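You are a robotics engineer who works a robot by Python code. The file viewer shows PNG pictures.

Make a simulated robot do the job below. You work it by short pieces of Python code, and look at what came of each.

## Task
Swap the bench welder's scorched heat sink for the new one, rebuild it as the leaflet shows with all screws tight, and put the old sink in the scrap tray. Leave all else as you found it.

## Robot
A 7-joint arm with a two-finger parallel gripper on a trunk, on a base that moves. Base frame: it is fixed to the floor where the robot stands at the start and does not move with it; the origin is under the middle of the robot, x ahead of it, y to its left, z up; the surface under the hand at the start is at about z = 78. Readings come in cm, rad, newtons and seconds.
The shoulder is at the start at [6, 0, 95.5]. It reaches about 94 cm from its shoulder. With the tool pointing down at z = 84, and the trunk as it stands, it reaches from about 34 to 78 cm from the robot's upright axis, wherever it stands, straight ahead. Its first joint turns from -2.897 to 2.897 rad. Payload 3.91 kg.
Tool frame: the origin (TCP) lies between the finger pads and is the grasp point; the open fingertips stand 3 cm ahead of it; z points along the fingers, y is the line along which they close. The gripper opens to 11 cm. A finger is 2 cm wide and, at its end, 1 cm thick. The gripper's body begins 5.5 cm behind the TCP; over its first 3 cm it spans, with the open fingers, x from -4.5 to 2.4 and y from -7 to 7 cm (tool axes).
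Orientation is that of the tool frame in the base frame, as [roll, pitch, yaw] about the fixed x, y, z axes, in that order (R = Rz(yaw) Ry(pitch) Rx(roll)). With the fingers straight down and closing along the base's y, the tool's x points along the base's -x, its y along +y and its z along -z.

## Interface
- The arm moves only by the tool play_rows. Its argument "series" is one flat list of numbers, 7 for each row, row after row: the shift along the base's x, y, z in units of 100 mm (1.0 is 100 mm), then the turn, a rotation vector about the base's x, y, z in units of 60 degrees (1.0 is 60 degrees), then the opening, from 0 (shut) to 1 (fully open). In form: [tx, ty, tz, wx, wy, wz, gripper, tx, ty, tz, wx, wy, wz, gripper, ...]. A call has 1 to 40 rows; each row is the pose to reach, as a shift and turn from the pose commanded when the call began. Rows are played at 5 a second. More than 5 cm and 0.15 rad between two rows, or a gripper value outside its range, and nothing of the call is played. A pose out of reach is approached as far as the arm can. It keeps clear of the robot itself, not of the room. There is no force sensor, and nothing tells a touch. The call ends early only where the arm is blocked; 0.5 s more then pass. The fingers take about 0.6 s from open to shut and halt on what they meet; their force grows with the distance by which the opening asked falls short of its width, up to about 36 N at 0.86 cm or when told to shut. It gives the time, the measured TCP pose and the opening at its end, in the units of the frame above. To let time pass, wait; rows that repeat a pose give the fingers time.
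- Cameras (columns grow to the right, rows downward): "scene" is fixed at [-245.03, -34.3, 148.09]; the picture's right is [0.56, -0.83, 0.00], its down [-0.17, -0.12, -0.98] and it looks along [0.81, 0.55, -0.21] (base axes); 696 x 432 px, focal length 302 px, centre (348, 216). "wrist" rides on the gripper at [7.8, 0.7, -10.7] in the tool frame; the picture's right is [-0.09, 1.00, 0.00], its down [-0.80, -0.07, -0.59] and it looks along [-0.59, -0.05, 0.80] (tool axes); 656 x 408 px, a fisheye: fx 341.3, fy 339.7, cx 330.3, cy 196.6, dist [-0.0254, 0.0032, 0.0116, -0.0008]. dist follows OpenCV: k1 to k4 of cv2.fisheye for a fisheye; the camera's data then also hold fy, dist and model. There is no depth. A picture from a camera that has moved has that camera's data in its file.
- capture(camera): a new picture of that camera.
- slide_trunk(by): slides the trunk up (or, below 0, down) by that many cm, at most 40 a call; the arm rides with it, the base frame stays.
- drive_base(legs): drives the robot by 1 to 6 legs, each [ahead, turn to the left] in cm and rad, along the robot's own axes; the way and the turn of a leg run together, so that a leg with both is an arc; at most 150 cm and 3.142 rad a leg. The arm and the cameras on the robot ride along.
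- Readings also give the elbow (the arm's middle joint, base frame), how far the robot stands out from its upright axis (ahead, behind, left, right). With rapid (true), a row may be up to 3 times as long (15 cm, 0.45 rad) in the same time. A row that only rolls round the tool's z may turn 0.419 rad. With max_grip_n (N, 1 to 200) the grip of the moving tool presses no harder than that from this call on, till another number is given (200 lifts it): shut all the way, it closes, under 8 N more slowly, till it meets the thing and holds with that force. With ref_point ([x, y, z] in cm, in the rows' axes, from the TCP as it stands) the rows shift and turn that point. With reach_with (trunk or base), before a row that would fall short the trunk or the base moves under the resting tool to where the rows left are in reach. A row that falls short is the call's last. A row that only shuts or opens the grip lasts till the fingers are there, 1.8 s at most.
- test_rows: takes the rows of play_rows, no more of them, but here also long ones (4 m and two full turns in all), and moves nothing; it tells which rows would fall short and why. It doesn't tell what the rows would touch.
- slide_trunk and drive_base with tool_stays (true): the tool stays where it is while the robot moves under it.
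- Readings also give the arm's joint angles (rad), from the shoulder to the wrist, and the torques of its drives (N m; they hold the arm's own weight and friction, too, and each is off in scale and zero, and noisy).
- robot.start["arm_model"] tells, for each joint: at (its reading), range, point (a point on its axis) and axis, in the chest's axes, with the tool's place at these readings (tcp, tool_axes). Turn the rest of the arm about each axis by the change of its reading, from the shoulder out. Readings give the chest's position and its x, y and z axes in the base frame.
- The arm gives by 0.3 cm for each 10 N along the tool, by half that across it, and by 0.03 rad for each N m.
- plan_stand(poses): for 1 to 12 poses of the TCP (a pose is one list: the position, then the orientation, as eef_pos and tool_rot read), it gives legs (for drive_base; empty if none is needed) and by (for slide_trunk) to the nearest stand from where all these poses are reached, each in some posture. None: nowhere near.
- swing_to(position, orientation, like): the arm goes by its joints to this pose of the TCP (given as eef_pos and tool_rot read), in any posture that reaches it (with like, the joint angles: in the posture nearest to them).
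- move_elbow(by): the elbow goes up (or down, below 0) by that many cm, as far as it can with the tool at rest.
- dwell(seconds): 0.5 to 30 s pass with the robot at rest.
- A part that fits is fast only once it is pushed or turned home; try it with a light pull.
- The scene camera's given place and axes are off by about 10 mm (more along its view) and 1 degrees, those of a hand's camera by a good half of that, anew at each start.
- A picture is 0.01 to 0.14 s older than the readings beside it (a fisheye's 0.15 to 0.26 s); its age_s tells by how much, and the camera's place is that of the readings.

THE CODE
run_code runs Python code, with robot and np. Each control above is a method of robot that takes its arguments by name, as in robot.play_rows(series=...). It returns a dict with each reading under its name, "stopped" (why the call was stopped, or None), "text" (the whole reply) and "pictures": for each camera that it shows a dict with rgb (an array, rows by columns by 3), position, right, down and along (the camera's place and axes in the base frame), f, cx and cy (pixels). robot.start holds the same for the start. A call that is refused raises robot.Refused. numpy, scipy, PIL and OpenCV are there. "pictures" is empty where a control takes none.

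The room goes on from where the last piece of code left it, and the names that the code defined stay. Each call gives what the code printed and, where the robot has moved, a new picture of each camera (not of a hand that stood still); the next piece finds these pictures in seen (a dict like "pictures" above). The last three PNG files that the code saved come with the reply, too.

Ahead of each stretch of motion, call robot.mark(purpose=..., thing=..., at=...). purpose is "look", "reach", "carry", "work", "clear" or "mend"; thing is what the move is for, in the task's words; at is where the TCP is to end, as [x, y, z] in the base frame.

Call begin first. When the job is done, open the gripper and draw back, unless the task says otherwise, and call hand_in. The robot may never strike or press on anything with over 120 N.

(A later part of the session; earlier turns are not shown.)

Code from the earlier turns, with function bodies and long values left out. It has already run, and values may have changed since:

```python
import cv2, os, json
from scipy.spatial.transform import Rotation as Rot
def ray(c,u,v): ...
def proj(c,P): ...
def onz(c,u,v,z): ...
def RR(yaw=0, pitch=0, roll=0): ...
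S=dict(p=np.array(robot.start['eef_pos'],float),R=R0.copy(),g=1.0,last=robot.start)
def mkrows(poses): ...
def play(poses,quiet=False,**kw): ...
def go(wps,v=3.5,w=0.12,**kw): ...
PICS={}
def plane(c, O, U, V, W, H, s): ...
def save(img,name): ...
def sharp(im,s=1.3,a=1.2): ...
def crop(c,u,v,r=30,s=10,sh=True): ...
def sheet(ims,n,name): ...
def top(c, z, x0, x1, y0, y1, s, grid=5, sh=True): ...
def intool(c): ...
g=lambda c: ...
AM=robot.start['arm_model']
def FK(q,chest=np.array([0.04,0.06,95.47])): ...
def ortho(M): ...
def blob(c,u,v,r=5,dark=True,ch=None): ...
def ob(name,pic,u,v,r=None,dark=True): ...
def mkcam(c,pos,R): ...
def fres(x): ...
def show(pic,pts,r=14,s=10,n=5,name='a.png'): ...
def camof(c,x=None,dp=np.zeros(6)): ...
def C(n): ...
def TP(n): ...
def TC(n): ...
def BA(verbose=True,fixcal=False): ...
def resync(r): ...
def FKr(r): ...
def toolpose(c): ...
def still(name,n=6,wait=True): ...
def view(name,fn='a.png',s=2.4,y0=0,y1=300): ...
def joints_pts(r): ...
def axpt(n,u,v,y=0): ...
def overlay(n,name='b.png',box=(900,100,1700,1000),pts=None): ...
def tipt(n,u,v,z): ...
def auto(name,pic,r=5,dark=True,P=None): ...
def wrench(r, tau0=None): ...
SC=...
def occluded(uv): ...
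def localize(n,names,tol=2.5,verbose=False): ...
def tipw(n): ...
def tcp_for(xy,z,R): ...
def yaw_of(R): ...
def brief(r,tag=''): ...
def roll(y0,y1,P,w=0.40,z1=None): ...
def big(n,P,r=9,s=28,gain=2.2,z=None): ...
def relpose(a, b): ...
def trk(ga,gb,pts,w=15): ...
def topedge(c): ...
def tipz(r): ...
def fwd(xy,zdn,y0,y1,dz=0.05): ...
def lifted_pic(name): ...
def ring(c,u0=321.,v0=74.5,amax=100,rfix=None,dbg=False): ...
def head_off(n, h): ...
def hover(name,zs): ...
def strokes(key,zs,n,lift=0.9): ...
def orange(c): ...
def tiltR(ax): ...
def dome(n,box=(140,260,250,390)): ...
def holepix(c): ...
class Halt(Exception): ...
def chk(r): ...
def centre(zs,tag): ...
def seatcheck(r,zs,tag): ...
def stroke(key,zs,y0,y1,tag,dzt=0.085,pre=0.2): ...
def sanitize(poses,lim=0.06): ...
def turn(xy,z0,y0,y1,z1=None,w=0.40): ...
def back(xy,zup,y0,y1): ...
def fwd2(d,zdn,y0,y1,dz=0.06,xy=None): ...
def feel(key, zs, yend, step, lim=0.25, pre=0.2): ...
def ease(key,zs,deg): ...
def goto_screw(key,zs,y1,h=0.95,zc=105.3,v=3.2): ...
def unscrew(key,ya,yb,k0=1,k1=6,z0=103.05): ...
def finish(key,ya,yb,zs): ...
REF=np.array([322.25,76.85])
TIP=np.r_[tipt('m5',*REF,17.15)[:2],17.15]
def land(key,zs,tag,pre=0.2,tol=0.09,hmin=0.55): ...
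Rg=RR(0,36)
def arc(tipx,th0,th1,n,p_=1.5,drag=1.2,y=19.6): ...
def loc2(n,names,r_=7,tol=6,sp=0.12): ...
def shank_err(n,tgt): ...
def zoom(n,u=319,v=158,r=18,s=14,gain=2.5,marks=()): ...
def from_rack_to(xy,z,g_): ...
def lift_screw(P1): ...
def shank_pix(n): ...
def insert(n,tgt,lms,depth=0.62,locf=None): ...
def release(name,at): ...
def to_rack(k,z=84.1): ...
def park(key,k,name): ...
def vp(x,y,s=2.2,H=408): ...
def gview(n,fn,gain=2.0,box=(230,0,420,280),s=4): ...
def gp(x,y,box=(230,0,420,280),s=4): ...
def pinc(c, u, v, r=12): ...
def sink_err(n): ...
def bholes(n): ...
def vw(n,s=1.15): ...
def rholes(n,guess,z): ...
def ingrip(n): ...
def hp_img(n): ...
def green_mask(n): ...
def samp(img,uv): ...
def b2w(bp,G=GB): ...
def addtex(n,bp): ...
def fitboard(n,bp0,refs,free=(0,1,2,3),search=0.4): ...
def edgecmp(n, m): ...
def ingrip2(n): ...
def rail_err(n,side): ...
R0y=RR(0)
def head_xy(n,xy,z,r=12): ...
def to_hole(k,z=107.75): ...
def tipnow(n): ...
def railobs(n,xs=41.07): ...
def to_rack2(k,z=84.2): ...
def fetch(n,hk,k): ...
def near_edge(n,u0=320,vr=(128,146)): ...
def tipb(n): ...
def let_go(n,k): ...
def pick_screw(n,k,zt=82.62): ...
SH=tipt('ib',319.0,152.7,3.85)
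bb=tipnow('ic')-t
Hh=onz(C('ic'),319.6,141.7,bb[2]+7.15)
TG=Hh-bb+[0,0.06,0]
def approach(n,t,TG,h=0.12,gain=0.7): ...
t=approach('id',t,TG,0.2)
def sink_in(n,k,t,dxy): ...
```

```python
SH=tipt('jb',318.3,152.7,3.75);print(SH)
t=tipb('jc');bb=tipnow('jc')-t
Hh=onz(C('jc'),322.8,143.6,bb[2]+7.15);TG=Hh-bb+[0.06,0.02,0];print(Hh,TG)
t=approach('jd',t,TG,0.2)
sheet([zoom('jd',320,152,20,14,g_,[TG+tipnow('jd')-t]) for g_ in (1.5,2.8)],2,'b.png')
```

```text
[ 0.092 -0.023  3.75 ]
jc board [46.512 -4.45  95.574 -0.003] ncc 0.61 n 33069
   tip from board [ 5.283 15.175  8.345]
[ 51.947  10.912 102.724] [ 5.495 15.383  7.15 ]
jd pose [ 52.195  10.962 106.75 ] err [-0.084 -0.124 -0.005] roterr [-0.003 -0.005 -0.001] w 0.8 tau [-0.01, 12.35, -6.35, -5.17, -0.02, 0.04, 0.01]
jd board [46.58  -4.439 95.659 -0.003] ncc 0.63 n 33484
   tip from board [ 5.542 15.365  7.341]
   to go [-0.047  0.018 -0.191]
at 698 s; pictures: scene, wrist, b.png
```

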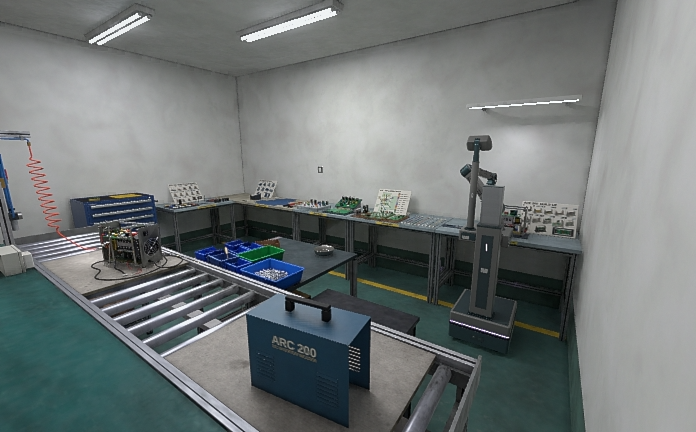

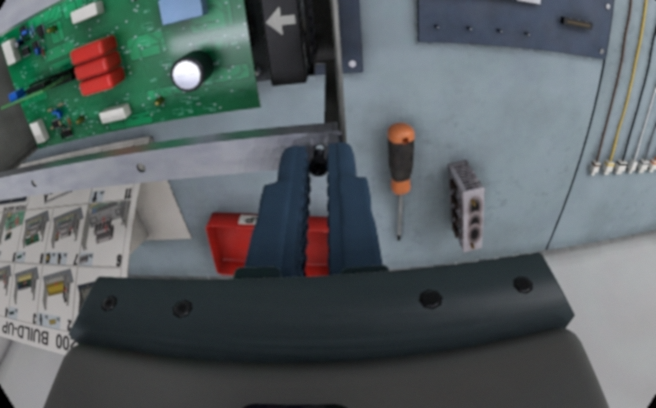

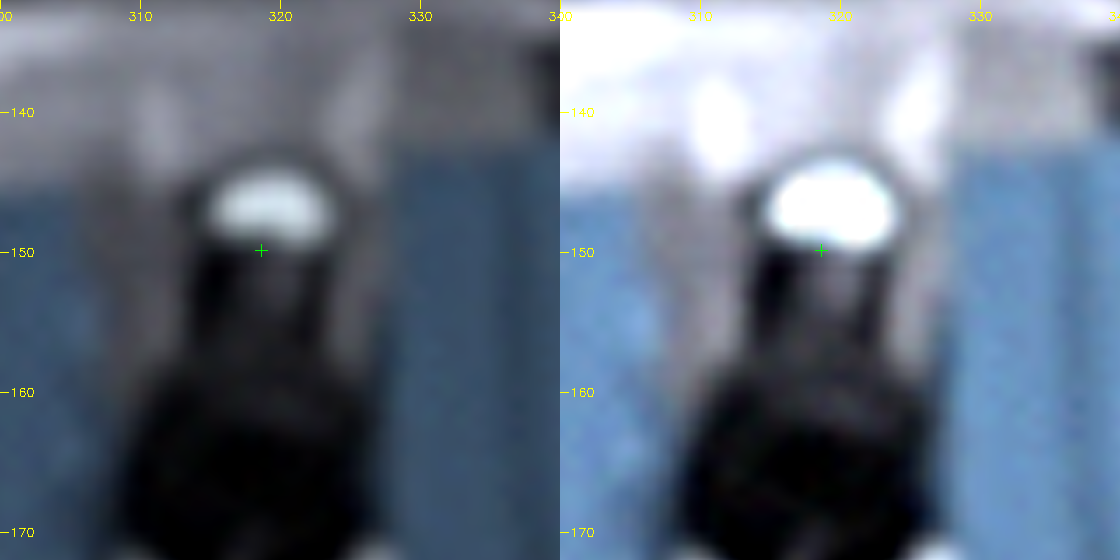

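```python
tau0=sink_in('j','FL',t,[-0.035,0.025])
print(S['last']['joint angles'],S['last']['elbow'])
```

```text
je pose [ 52.188  10.984 106.253] err [-0.056 -0.126  0.01 ] roterr [-0.004 -0.006 -0.002] w 0.8 tau [0.03, 12.28, -6.3, -5.29, -0.03, 0.04, -0.01]
je board [46.57  -4.468 95.69  -0.003] ncc 0.65 n 33594
   tip from board [ 5.547 15.415  6.813]
[ 0.635  0.035  0.03  -0.013  0.132  0.019]
jf pose [ 52.161  10.931 105.945] err [-0.082 -0.179  0.075] roterr [-0.003 -0.006 -0.003] w 0.8 tau [0.04, 11.59, -4.81, -4.18, 0.04, 0.01, -0.01]
jf board [46.532 -4.473 95.64  -0.003] ncc 0.65 n 34051
   tip from board [ 5.559 15.369  6.555]
[ 1.546  0.241 -5.326 -0.004  0.252  0.02 ]
jg pose [ 52.142  10.744 107.317] err [ 0.012 -0.196 -0.134] roterr [-0.003 -0.006 -0.002] w 2.21 tau [0.04, 11.78, -6.24, -5.24, -0.03, 0.03, 0.02]
(array([ 52.04 ,  10.931, 103.42 ]), (np.float64(322.97), np.float64(150.28)))
[1.714, -0.754, 1.478, 1.983, 0.777, 1.326, -0.494] [20.16, 25.23, 133.54]
at 703 s; pictures: scene, wrist, b.png
```

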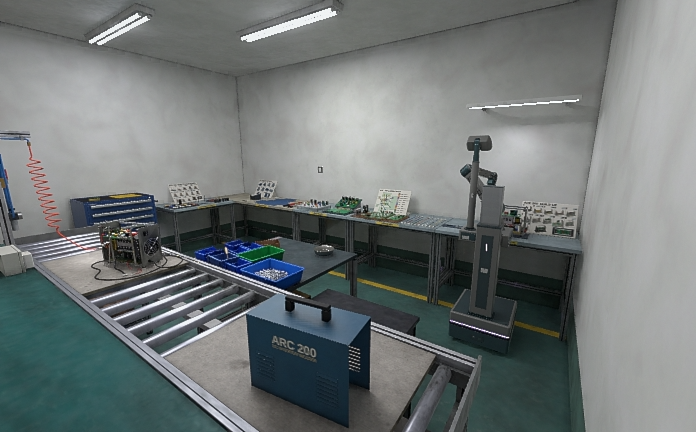

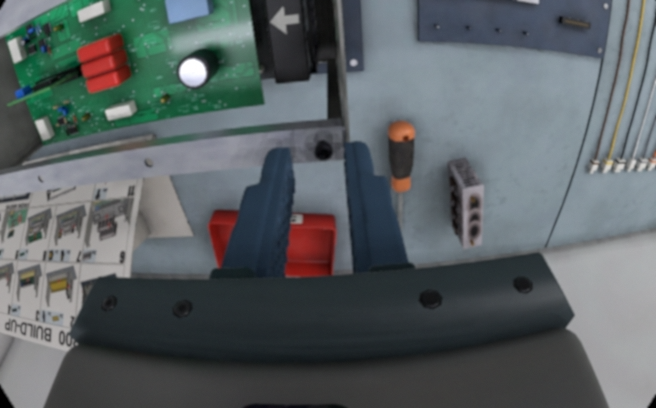

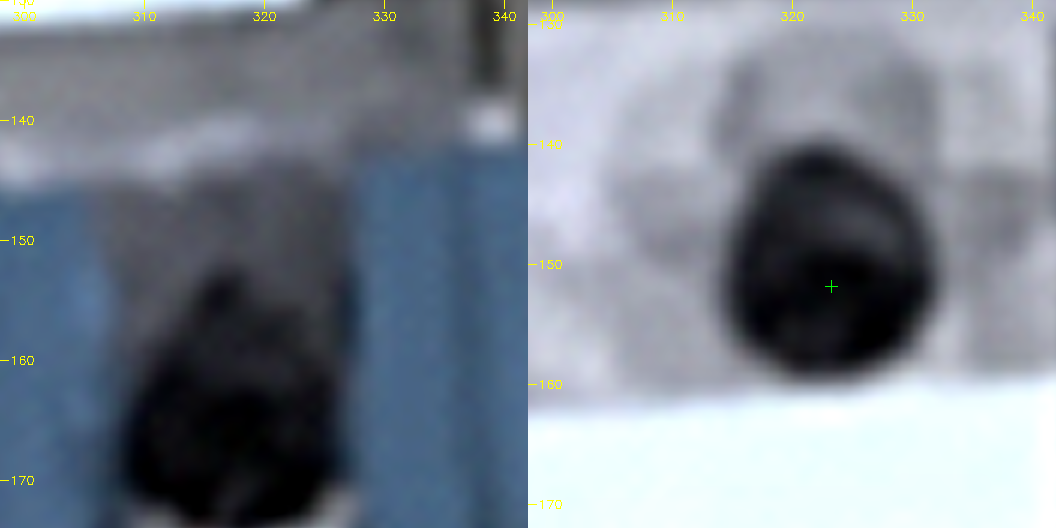

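```python
names=list(PICS.keys());print(names[:60])
for n in names[:45]:
    c=PICS[n]
    try:
        P,R=TP(n);print(n,P.round(2),np.degrees(Rot.from_matrix(R@RR(0).T).as_rotvec()).round(1),c.get('w'),c.get('q'))
    except Exception as e: pass
print(TIP,REF)
sheet([vw(n,0.78) for n in ['sd1','sd2','sd3','sd4','sd5','sd6'] if n in PICS],3,'a.png')
```

```text
['leaf1', 'ov1', 'w0', 'pad1', 'pad1b', 'sd1', 'sd2', 'sd3', 'sd4', 'sd5', 'sd6', 'pl1', 'pl2', 'pl3', 'h1', 'h2', 'h3', 'h4', 'h5', 'h6', 'h7', 'h8', 'u', 'h9', 'u3', 'm1', 'sc1', 'm2', 'm3', 'm4', 'm5', 'm6', 'm7', 'nl0', 'e', 'nl1', 'nl2', 'fl9', 'fl10', 'ld1', 'ld2', 'p1', 'p2', 'r1', 'r2', 'r3', 'r3b', 'r4', 'p3', 'r5', 'r5i', 'pNR', 'rNR', 'rNRi', 'pFR', 'rFR', 'rFRi', 'ra1', 'ra2', 'ra3']
leaf1 [ 49.61 -36.95 110.02] [  0.4 -31.8   0.2] None None
ov1 [ 51.8   17.89 116.1 ] [-0.2 -5.2 -0.1] None None
w0 [ 40.16  -9.13 112.15] [-0. -0.  0.] None None
pad1 [45.73 33.01 95.8 ] [ 0.2 -0.1 -0.1] None None
pad1b [45.73 33.   95.7 ] [ 0.1 -0.   0. ] None None
sd1 [63.16 20.01 86.93] [  0.1 -35.9  -0. ] 5.52 [-0.759, 0.775, -0.447, 1.874, -0.541, -0.024, 1.065]
sd2 [62.96 19.43 81.27] [ -0. -36.   0.] 3.3 [-0.803, 0.92, -0.511, 1.869, -0.471, -0.148, 1.073]
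sd3 [64.03 21.08 91.87] [ -0.  -35.9  -0. ] 3.26 [-0.695, 0.674, -0.349, 1.827, -0.525, 0.12, 0.986]
sd4 [59.99 25.04 98.88] [-0.1  0.   0. ] 3.21 [-0.283, 0.695, 0.244, 1.382, -0.178, 1.086, 0.555]
sd5 [61.85 26.54 95.11] [-0.  -0.2  0. ] 3.18 [-0.309, 0.798, 0.23, 1.306, -0.19, 1.058, 0.564]
sd6 [61.85 26.53 95.12] [-0.  -0.2  0. ] 3.13 [-0.309, 0.796, 0.23, 1.307, -0.19, 1.056, 0.564]
pl1 [ 51.65  16.49 100.27] [ -0.4   0.2 -90. ] 3.13 [-0.452, 0.41, -0.133, 1.812, 0.066, 0.93, 1.861]
pl2 [ 51.73  14.17 100.34] [  0.2   0.2 -89.8] 3.22 [-0.41, 0.391, -0.141, 1.843, 0.075, 0.911, 1.801]
pl3 [ 51.73  13.64 100.35] [  0.2   0.1 -89.9] 3.21 [-0.403, 0.387, -0.145, 1.848, 0.075, 0.909, 1.791]
h1 [ 52.15  11.   122.02] [   0.     0.4 -149.7] 3.11 [-0.503, 0.239, -0.342, 1.424, 0.084, 1.491, 2.777]
h2 [ 52.22  10.7  120.89] [   0.1    0.4 -149.7] 3.11 [-0.499, 0.239, -0.342, 1.459, 0.086, 1.457, 2.77]
h3 [ 52.01  10.77 120.2 ] [   0.3    0.2 -150.1] 3.11 [-0.504, 0.234, -0.342, 1.485, 0.082, 1.435, 2.779]
h4 [ 52.07  10.89 120.09] [ -0.   -0.4 -60.1] 3.11 [-0.354, 0.225, -0.148, 1.489, 0.028, 1.426, 1.255]
h5 [ 52.09  10.9  120.17] [  0.4   0.1 180. ] 3.11 [0.051, 0.243, 0.354, 1.478, -0.084, 1.442, -2.836]
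h6 [ 52.13  10.98 121.94] [  -0.2   -0.  -149.6] 3.11 [-0.459, 0.237, -0.286, 1.426, 0.066, 1.491, 2.787]
h7 [ 52.01  10.97 120.2 ] [  -0.1   -0.4 -179.9] 3.11 [0.089, 0.244, 0.405, 1.478, -0.099, 1.442, -2.824]
h8 [ 51.95  10.94 120.24] [ -0.4   0.3 179.8] 3.11 [0.108, 0.239, 0.428, 1.485, -0.103, 1.436, -2.815]
u [ 52.19  10.96 121.18] [ 0.1 -0.1 79.9] None None
h9 [ 52.05  11.01 120.78] [   0.4    0.6 -179.8] 3.11 [0.115, 0.243, 0.435, 1.466, -0.096, 1.452, -2.827]
u3 [ 52.    10.88 121.37] [  0.1  -0.1 -96.9] None None
m1 [ 52.06  10.96 120.28] [  0.1   0.  180. ] 0.0 [0.129, 0.246, 0.456, 1.477, -0.108, 1.445, -2.812]
sc1 [-91.01  -8.08 132.84] [  79.3   20.3 -147. ] None None
m2 [ 51.48   6.5  122.72] [10.4 -9.6 73.8] 5.69 [0.12, 0.166, 0.187, 1.506, 0.199, 1.436, -1.253]
m3 [ 51.82   6.86 120.17] [ 10.2 -10.4  78.7] 3.17 [0.122, 0.176, 0.197, 1.566, 0.201, 1.365, -1.346]
m4 [ 52.09  10.98 120.74] [-0.5  0.  79.1] 3.13 [-0.045, 0.229, 0.237, 1.466, -0.061, 1.45, -1.098]
m5 [ 52.07  10.98 122.84] [-0.  -0.2 79.1] 3.13 [-0.044, 0.23, 0.237, 1.405, -0.052, 1.508, -1.103]
m6 [ 52.2   10.79 120.7 ] [-0.  -0.4 88.9] 3.13 [-0.023, 0.232, 0.257, 1.466, -0.056, 1.445, -1.272]
m7 [ 52.15  10.9  122.44] [ 0.  -0.2 84.8] 3.13 [-0.031, 0.23, 0.25, 1.415, -0.054, 1.499, -1.204]
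nl0 [ 41.25  11.22 121.31] [   0.2    0.1 -149.9] None None
e [ 52.   -18.5  120.59] [ -0.4   0.3 -56.9] None None
nl1 [ 41.    11.06 120.68] [   0.4    0.1 -180. ] 3.13 [-0.25, -0.058, 0.054, 1.806, 0.003, 1.389, -2.84]
nl2 [ 41.    11.06 120.65] [   0.3    0.2 -179.7] 3.13 [-0.241, -0.058, 0.059, 1.806, 0.007, 1.389, -2.847]
fl9 [ 52.05  10.91 121.55] [ 0.2  0.  80.1] None None
fl10 [ 52.07  10.83 120.68] [ 0.  -0.2 50.3] 3.13 [0.18, 0.251, 0.518, 1.468, -0.124, 1.452, -0.539]
ld1 [66.68 19.79 83.57] [ -0.2 -36.2   0.2] 3.18 [-0.682, 0.887, -0.401, 1.747, -0.579, -0.023, 1.089]
ld2 [65.07 19.54 81.35] [  0.2 -36.    0.1] 4.57 [-0.738, 0.929, -0.461, 1.796, -0.538, -0.105, 1.101]
p1 [ 52.1   11.   107.63] [-0.2 -0.1  0.1] 2.64 [0.033, 0.304, 0.328, 1.754, -0.112, 1.101, 0.33]
p2 [ 52.23  10.91 108.06] [-0.2 -0.   0.1] 0.86 [0.031, 0.302, 0.325, 1.742, -0.112, 1.115, 0.326]
r1 [44.63 23.75 84.34] [-0.2  0.1  0.1] 0.86 [-0.33, 0.649, 0.276, 2.018, -0.344, 0.522, 0.85]
r2 [44.78 23.72 83.67] [-0.3 -0.   0.1] 0.86 [-0.333, 0.665, 0.267, 2.012, -0.349, 0.51, 0.852]
[ 0.005  0.042 17.15 ] [322.25  76.85]
at 703 s; pictures: a.png
```

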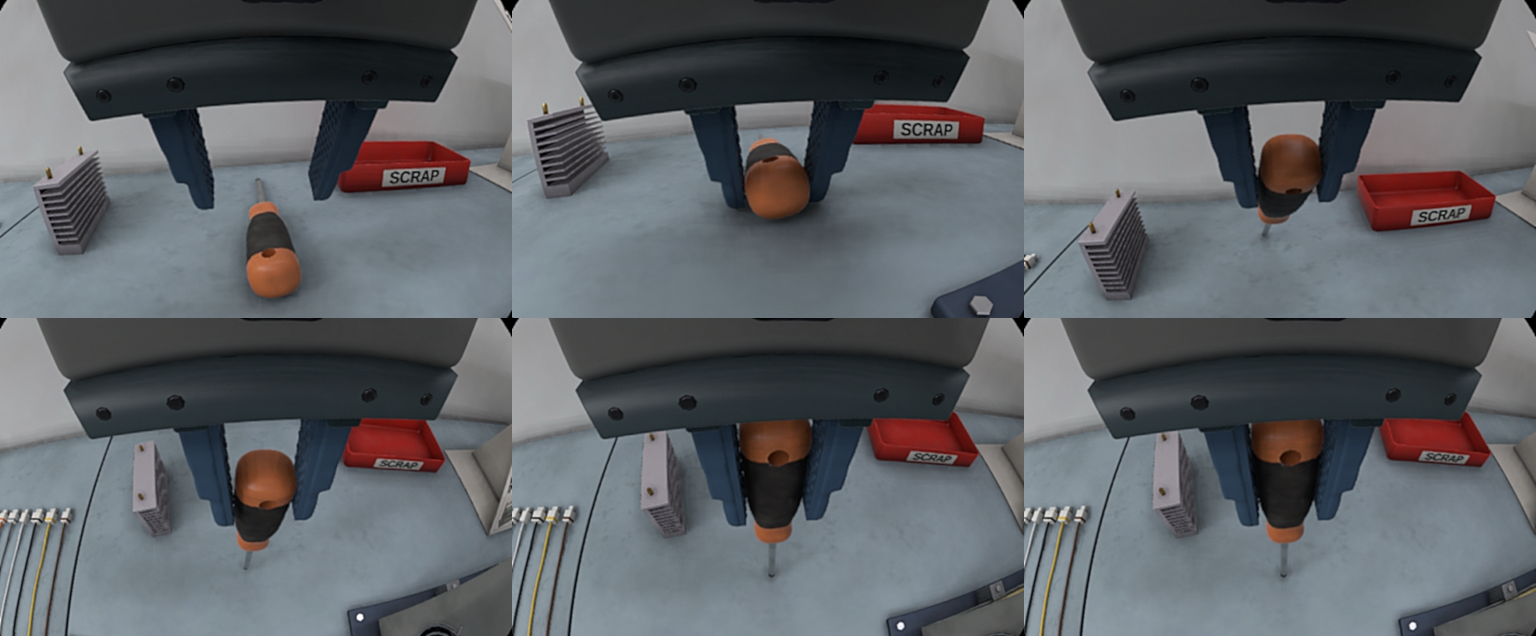

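```python
ims=[]
for n in ['sd2','sd3','sd4','sd6','h1','m5','ld1','ld2']:
    o=cv2.resize(sharp(PICS[n]['rgb'][40:280,250:390]),None,fx=2.7,fy=2.7,interpolation=cv2.INTER_CUBIC);t=TC(n)
    for z in range(-3,22,1):
        uv=(proj(t,[0,0,z])-[250,40]+.5)*2.7;cv2.circle(o,tuple(int(a) for a in uv),3 if z%5==0 else 1,(0,255,0),-1)
    cv2.putText(o,n,(5,20),0,0.7,(255,255,0),2);ims.append(o)
    try:
        (u,v),r_=dome(n);d=ray(t,u,v);D=1.65/np.sin(r_/340.5);print(n,round(u,1),round(v,1),round(r_,1),t['position']+d*D,holepix(PICS[n]))
    except Exception as e: print(n,e)
sheet(ims,4,'a.png')
```

```text
sd2 315.6 167.8 43.4 [1.062 0.017 0.771] [324.528 203.132  53.   ]
sd3 313.6 195.5 42.6 [ 0.052 -0.156  0.378] [292.414 198.204 152.   ]
sd4 316.2 199.0 41.9 [-0.213 -0.085  0.498] [0. 0. 0.]
sd6 317.5 250.6 46.3 [-0.864 -0.065 -1.734] [0. 0. 0.]
h1 315.0 231.5 52.2 [ 0.549  0.011 -2.283] [310.632 197.436 399.   ]
m5 315.8 235.4 50.1 [ 0.162 -0.011 -2.042] [311.278 203.584 399.   ]
ld1 313.6 206.3 53.1 [ 1.289  0.039 -1.925] [0. 0. 0.]
ld2 307.5 148.2 49.2 [ 2.438 -0.093 -0.204] [0. 0. 0.]
at 703 s; pictures: a.png
```

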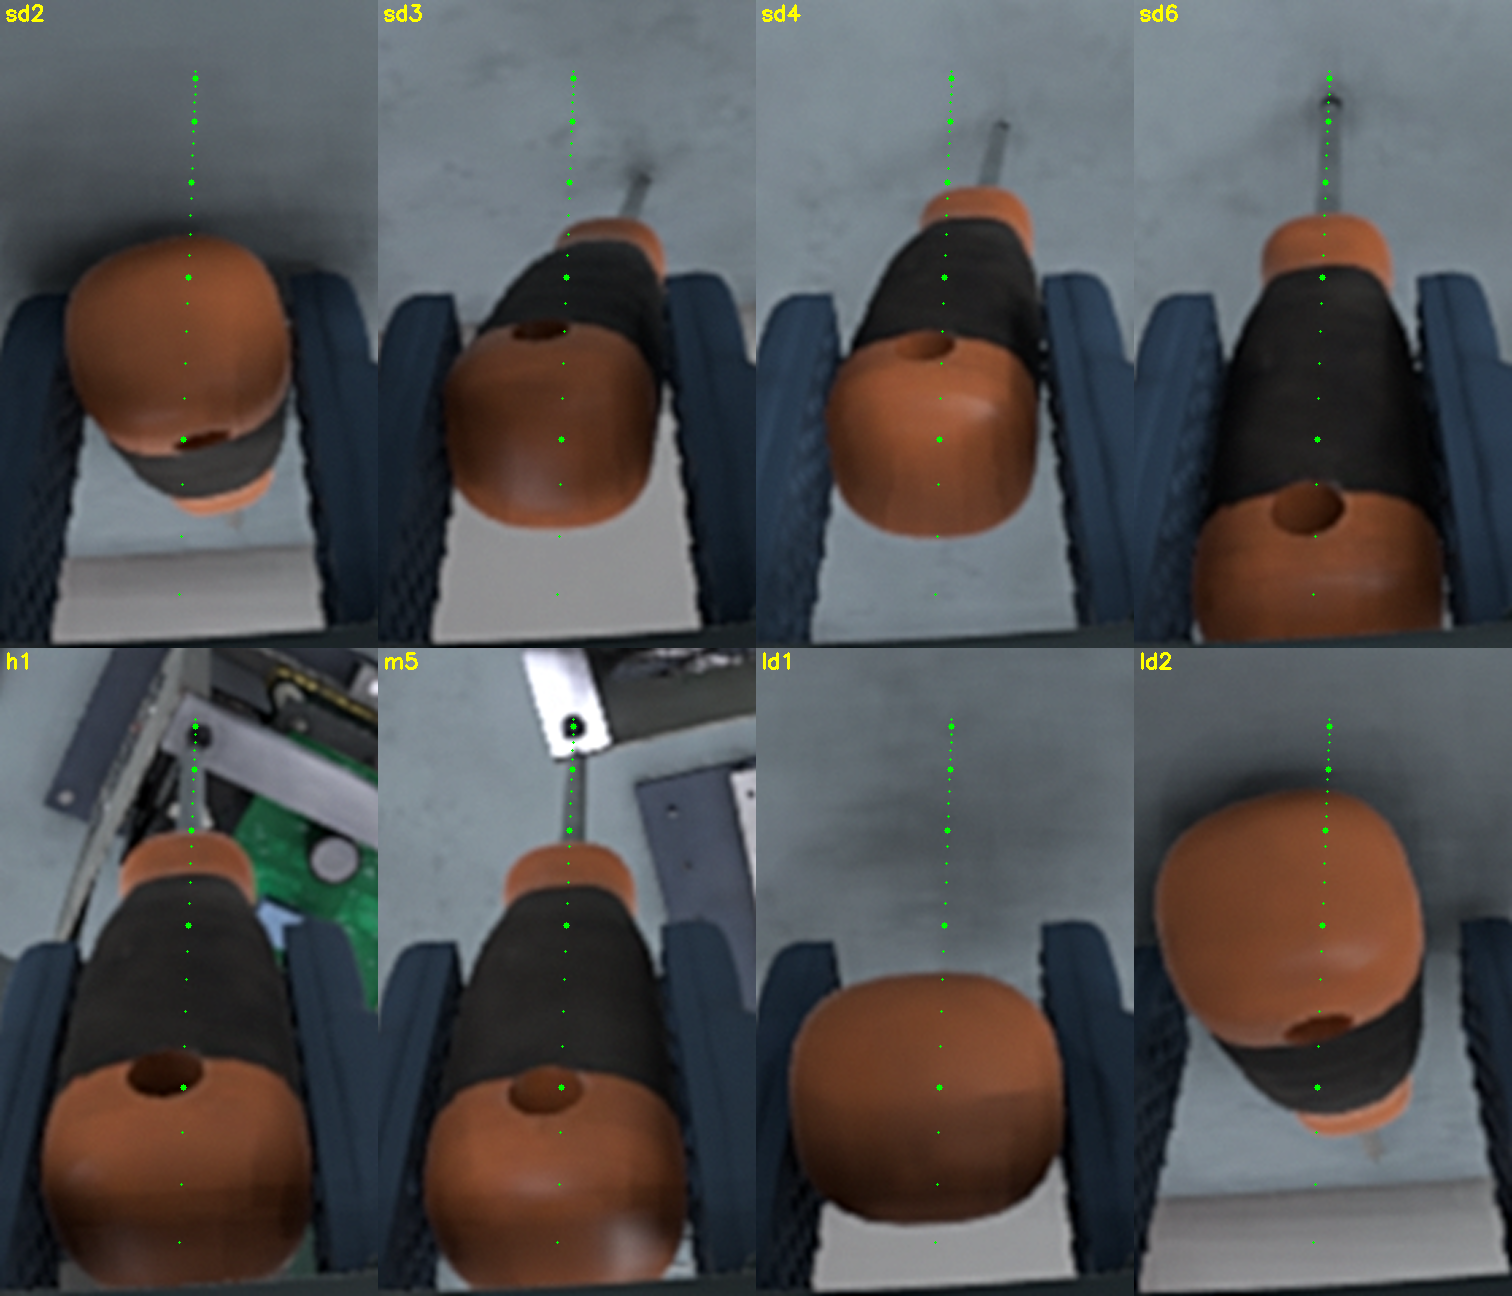

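```python
def tst(wps):
    r=robot.test_rows(series=mkrows([(np.array(a,float),b,0.3) for a,b in wps]));return r['text'][:260].replace('\n',' | ')
def yawrows(k,ys): return [(np.r_[SC[k],120.3],RR(y)) for y in ys]
pick=[((58,19,104),RR(0,20)),((62.5,19.6,87),Rg),((64.3,19.5,81.25),Rg),((64,21,92),Rg),((60,24,99),RR(0)),((60,24,95),RR(0)),((60,20,122),RR(0))]
print('pick',tst(pick))
for k in ['FL','NL','NR','FR']:
    for ys in ([0,60,120,150,165,180],[0,-60,-100,-130,-150,-165,-180]):
        print(k,ys,tst(pick+[(np.r_[SC[k],122],RR(0))]+yawrows(k,ys)))
print(AM['range'])
```

```text
pick every row is in reach
FL [0, 60, 120, 150, 165, 180] every row is in reach
FL [0, -60, -100, -130, -150, -165, -180] every row is in reach
NL [0, 60, 120, 150, 165, 180] would fall short: row 13, 14 (row 13: the arm would meet the robot's body; short by 0.1 cm and 0.262 rad; another posture of the arm reaches the last pose; with reach_with the robot looks for a place from which the rows are in reach)
NL [0, -60, -100, -130, -150, -165, -180] every row is in reach
NR [0, 60, 120, 150, 165, 180] every row is in reach
NR [0, -60, -100, -130, -150, -165, -180] every row is in reach
FR [0, 60, 120, 150, 165, 180] would fall short: row 12, 13, 14 (row 12: joint 1, 7 at its end (1 is at the shoulder); short by 0.2 cm and 0.157 rad; another posture of the arm reaches the last pose; with reach_with the robot looks for a place from which the rows are in reach)
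FR [0, -60, -100, -130, -150, -165, -180] every row is in reach
[[-2.86234, 2.86234], [-1.46608, 2.05949], [-2.56563, 2.56563], [0.03491, 2.56563], [-2.86234, 2.86234], [-2.00713, 2.00713], [-3.00197, 3.00197]]
at 703 s; pictures: scene, wrist
```

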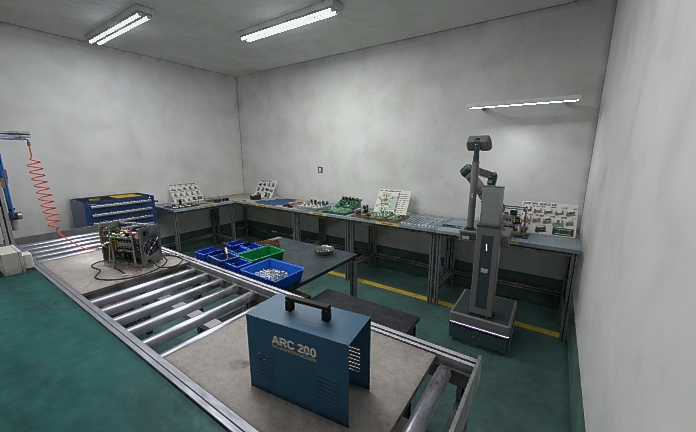

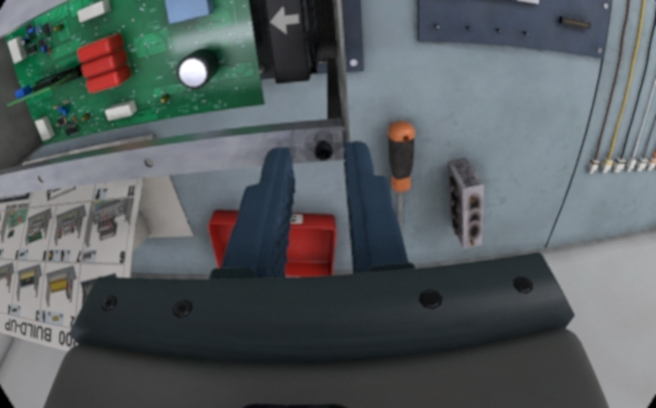

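```python
robot.mark(purpose='reach',thing='screwdriver',at=[64.3,19.5,81.25])
go([((53,13,108.6),RR(0,3),0.3,1.5),((58,19.3,104),RR(0,19),0.44),((62.5,19.6,93),RR(0,33),0.44),((63.6,19.6,86.5),Rg,0.44,2.2)],v=3.2,w=0.1)
c=still('s1');view('s1','a.png',2.2,0,408)
print(S['last']['joint angles'],S['last']['elbow'])
sheet([top(C(n),79.6,59,76,14,25,50,grid=1) for n in ['s1','sd1']],2,'b.png')
```

```text
t 705.6 pos [63.36, 19.47, 86.42] err [-0.24 -0.13 -0.08] roterr [-0.002 -0.008 -0.004] w 4.8 
 q [1.789, -1.141, 1.962, 2.093, 1.988, 0.585, -1.051] tau [0.27, 17.23, -8.31, -1.93, 0.4, -0.23, -0.03]
s1 pose [63.436 19.518 86.475] err [-0.164 -0.082 -0.025] roterr [-0.001 -0.005 -0.002] w 4.8 tau [0.23, 18.07, -8.13, -2.22, 0.26, -0.29, 0.06]
[1.789, -1.14, 1.96, 2.093, 1.988, 0.586, -1.049] [23.81, 33.53, 120.14]
at 706 s; pictures: scene, wrist, a.png, b.png
```

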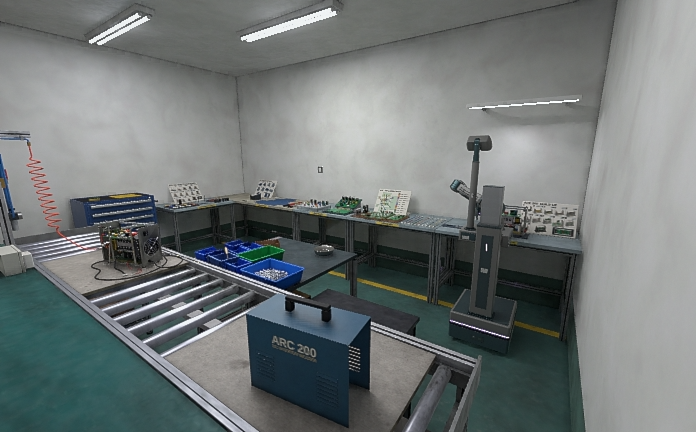

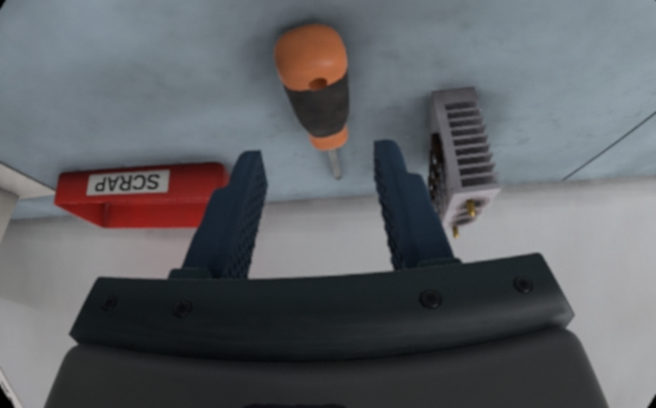

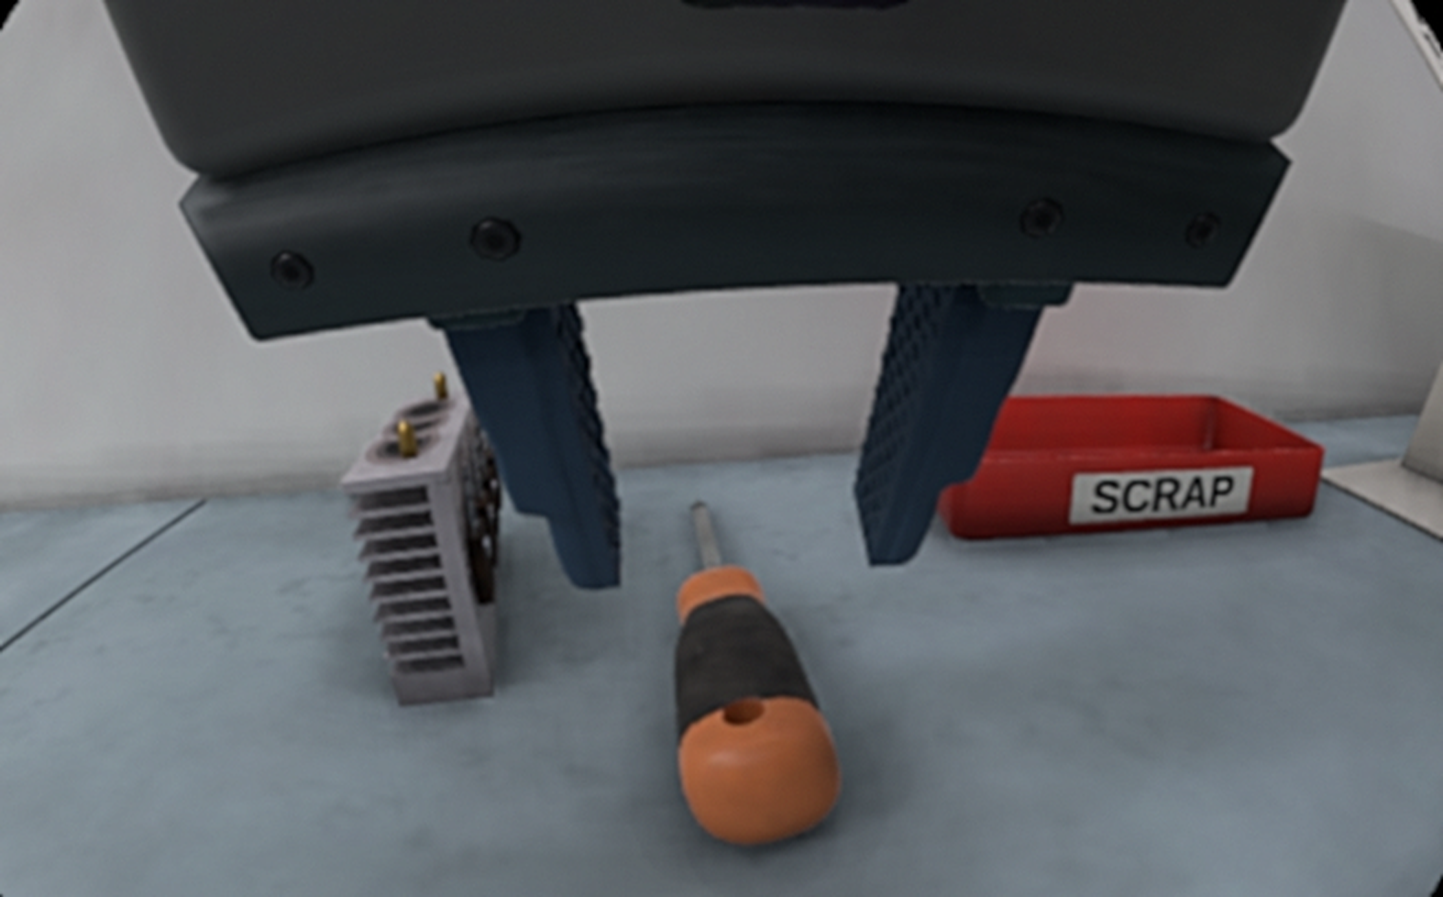

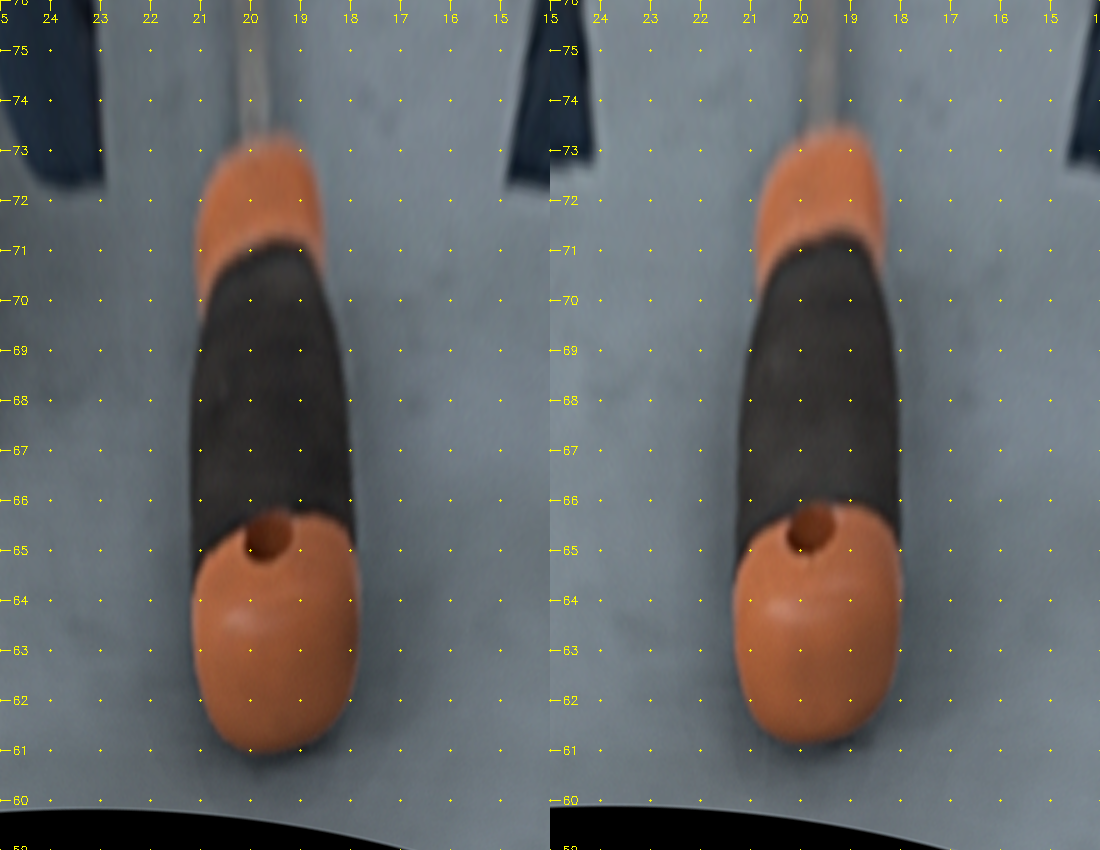

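```python
Rg2=RR(2,36)
go([((63.9,19.62,82.8),Rg2,0.42,1.6),((64.0,19.62,81.27),Rg2,0.42,0.7)],quiet=True)
P0=S['p'].copy()
r=play([(P0,Rg2,0.0)],max_grip_n=8)
c=still('s2');print(dome('s2'))
assert 3.1<c['w']<3.5
robot.mark(purpose='carry',thing='screwdriver',at=[61,24,95.1])
go([((64.3,19.8,84),Rg2,0,1.0),((65,20.8,92),Rg2,0,1.6),((62.5,22.5,97.5),RR(1,18),0,1.6),((61,23.5,99.2),R0y,0,1.2)],w=0.08)
c=still('s3');view('s3','a.png',2.2,0,408)
def axpic(n):
    o=cv2.resize(sharp(PICS[n]['rgb'][40:280,250:390]),None,fx=3.5,fy=3.5,interpolation=cv2.INTER_CUBIC);t=TC(n)
    for z in range(-3,22,1):
        uv=(proj(t,[0,0,z])-[250,40]+.5)*3.5;cv2.circle(o,tuple(int(a) for a in uv),3 if z%5==0 else 1,(0,255,0),-1)
    cv2.putText(o,n,(5,20),0,0.7,(255,255,0),2);return o
def domept(n):
    t=TC(n);(u,v),r_=dome(n);return t['position']+ray(t,u,v)*1.8/np.sin(r_/340.5)
sheet([axpic(n) for n in ['s2','s3','sd4']],3,'b.png');print(domept('s2'),domept('s3'),domept('sd4'))
```

```text
t 709.2 pos [63.93, 19.54, 81.28] err [-0.07 -0.08  0.01] roterr [-0.002 -0.006 -0.004] w 3.3 
 q [1.84, -1.244, 2.04, 2.061, 2.176, 0.614, -1.185] tau [-0.38, 17.86, -7.98, -0.99, 0.35, -0.13, -0.06]
s2 pose [63.953 19.498 81.235] err [-0.047 -0.122 -0.035] roterr [-0.002 -0.008 -0.004] w 3.29 tau [-0.24, 17.51, -7.61, -1.1, 0.28, -0.02, -0.02]
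((313.0, 159.5), 47.352500915527344)
t 713.7 pos [60.83, 23.43, 99.25] err [-0.17 -0.07  0.05] roterr [-0.003 -0.008 -0.006] w 3.29 
 q [1.901, -0.955, 1.834, 1.653, 0.953, 1.299, -0.239] tau [0.92, 19.01, -8.05, -4.47, -0.11, 0.0, 0.04]
s3 pose [60.856 23.416 99.209] err [-0.144 -0.084  0.009] roterr [-0.003 -0.007 -0.004] w 3.29 tau [0.3, 18.94, -7.76, -4.48, 0.04, -0.02, -0.02]
[ 1.336 -0.058  0.941] [ 1.347 -0.005  0.942] [-0.933 -0.179  1.482]
at 714 s; pictures: scene, wrist, a.png, b.png
```

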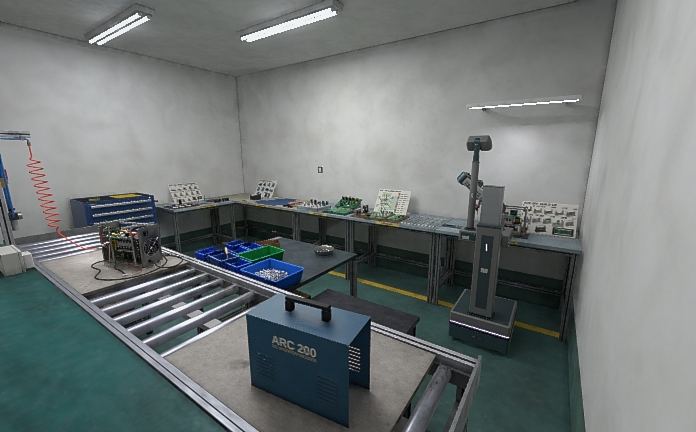

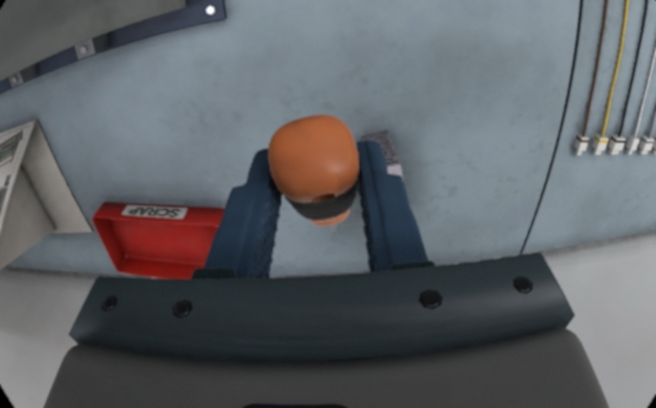

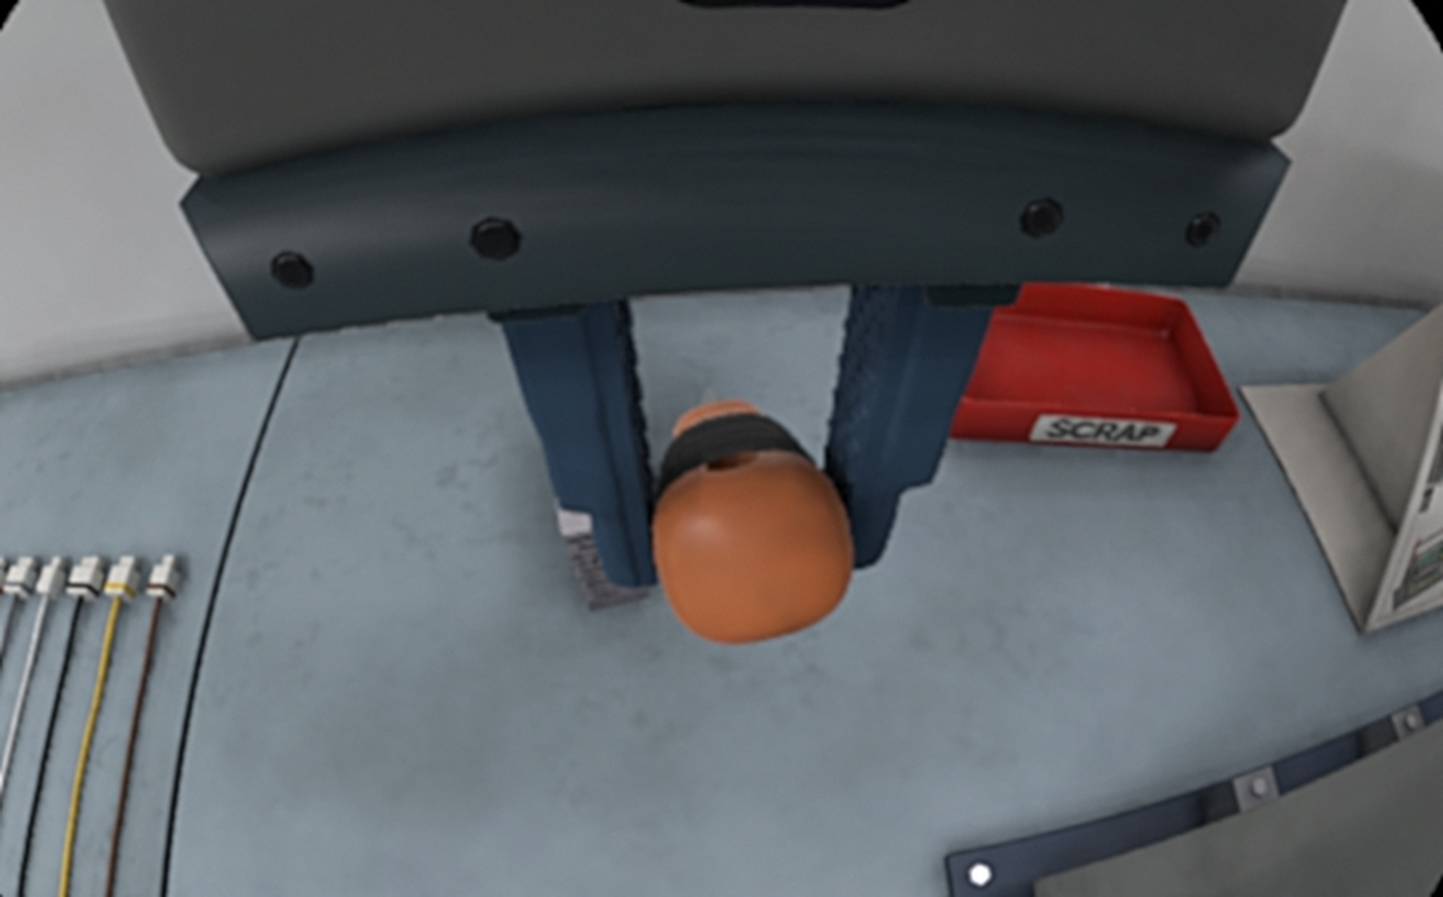

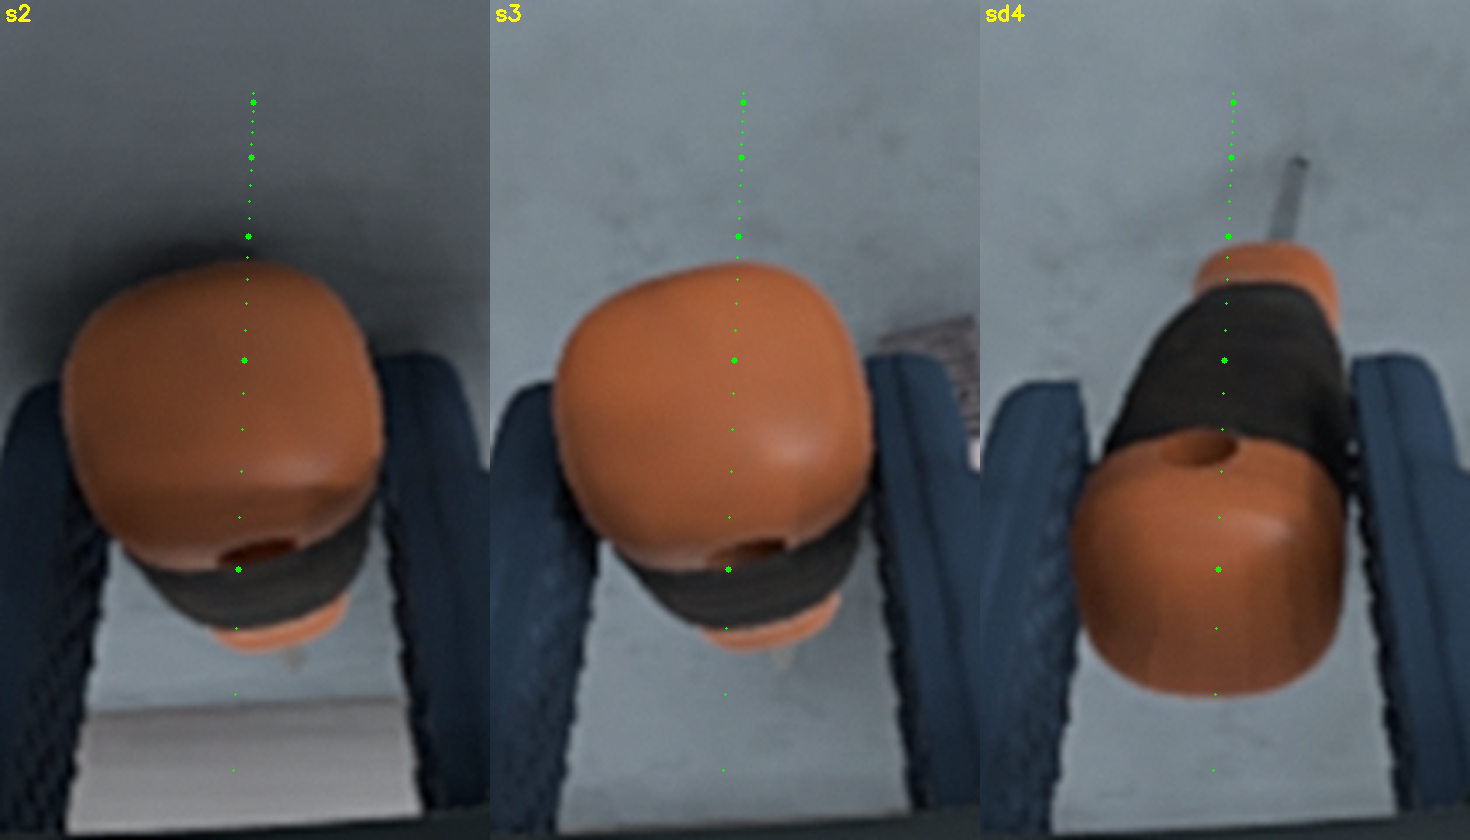

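```python
r=play([(S['p'],S['R'],0.0)]*4,max_grip_n=3)
c=still('s4');view('s4','a.png',2.2,0,408)
sheet([axpic(n) for n in ['s3','s4','sd4']],3,'b.png');print(domept('s4'))
```

```text
t 715.0 pos [60.9, 23.42, 99.23] err [-0.1  -0.08  0.03] roterr [-0.005 -0.005 -0.002] w 3.34 
 q [1.904, -0.958, 1.836, 1.648, 0.953, 1.302, -0.237] tau [0.07, 19.53, -7.76, -4.29, 0.0, -0.01, 0.0]
s4 pose [60.879 23.403 99.158] err [-0.121 -0.097 -0.042] roterr [-0.004 -0.006 -0.003] w 3.34 tau [-0.04, 19.31, -7.87, -4.6, -0.02, 0.02, -0.04]
[ 1.31  -0.027  0.947]
at 716 s; pictures: scene, wrist, a.png, b.png
```

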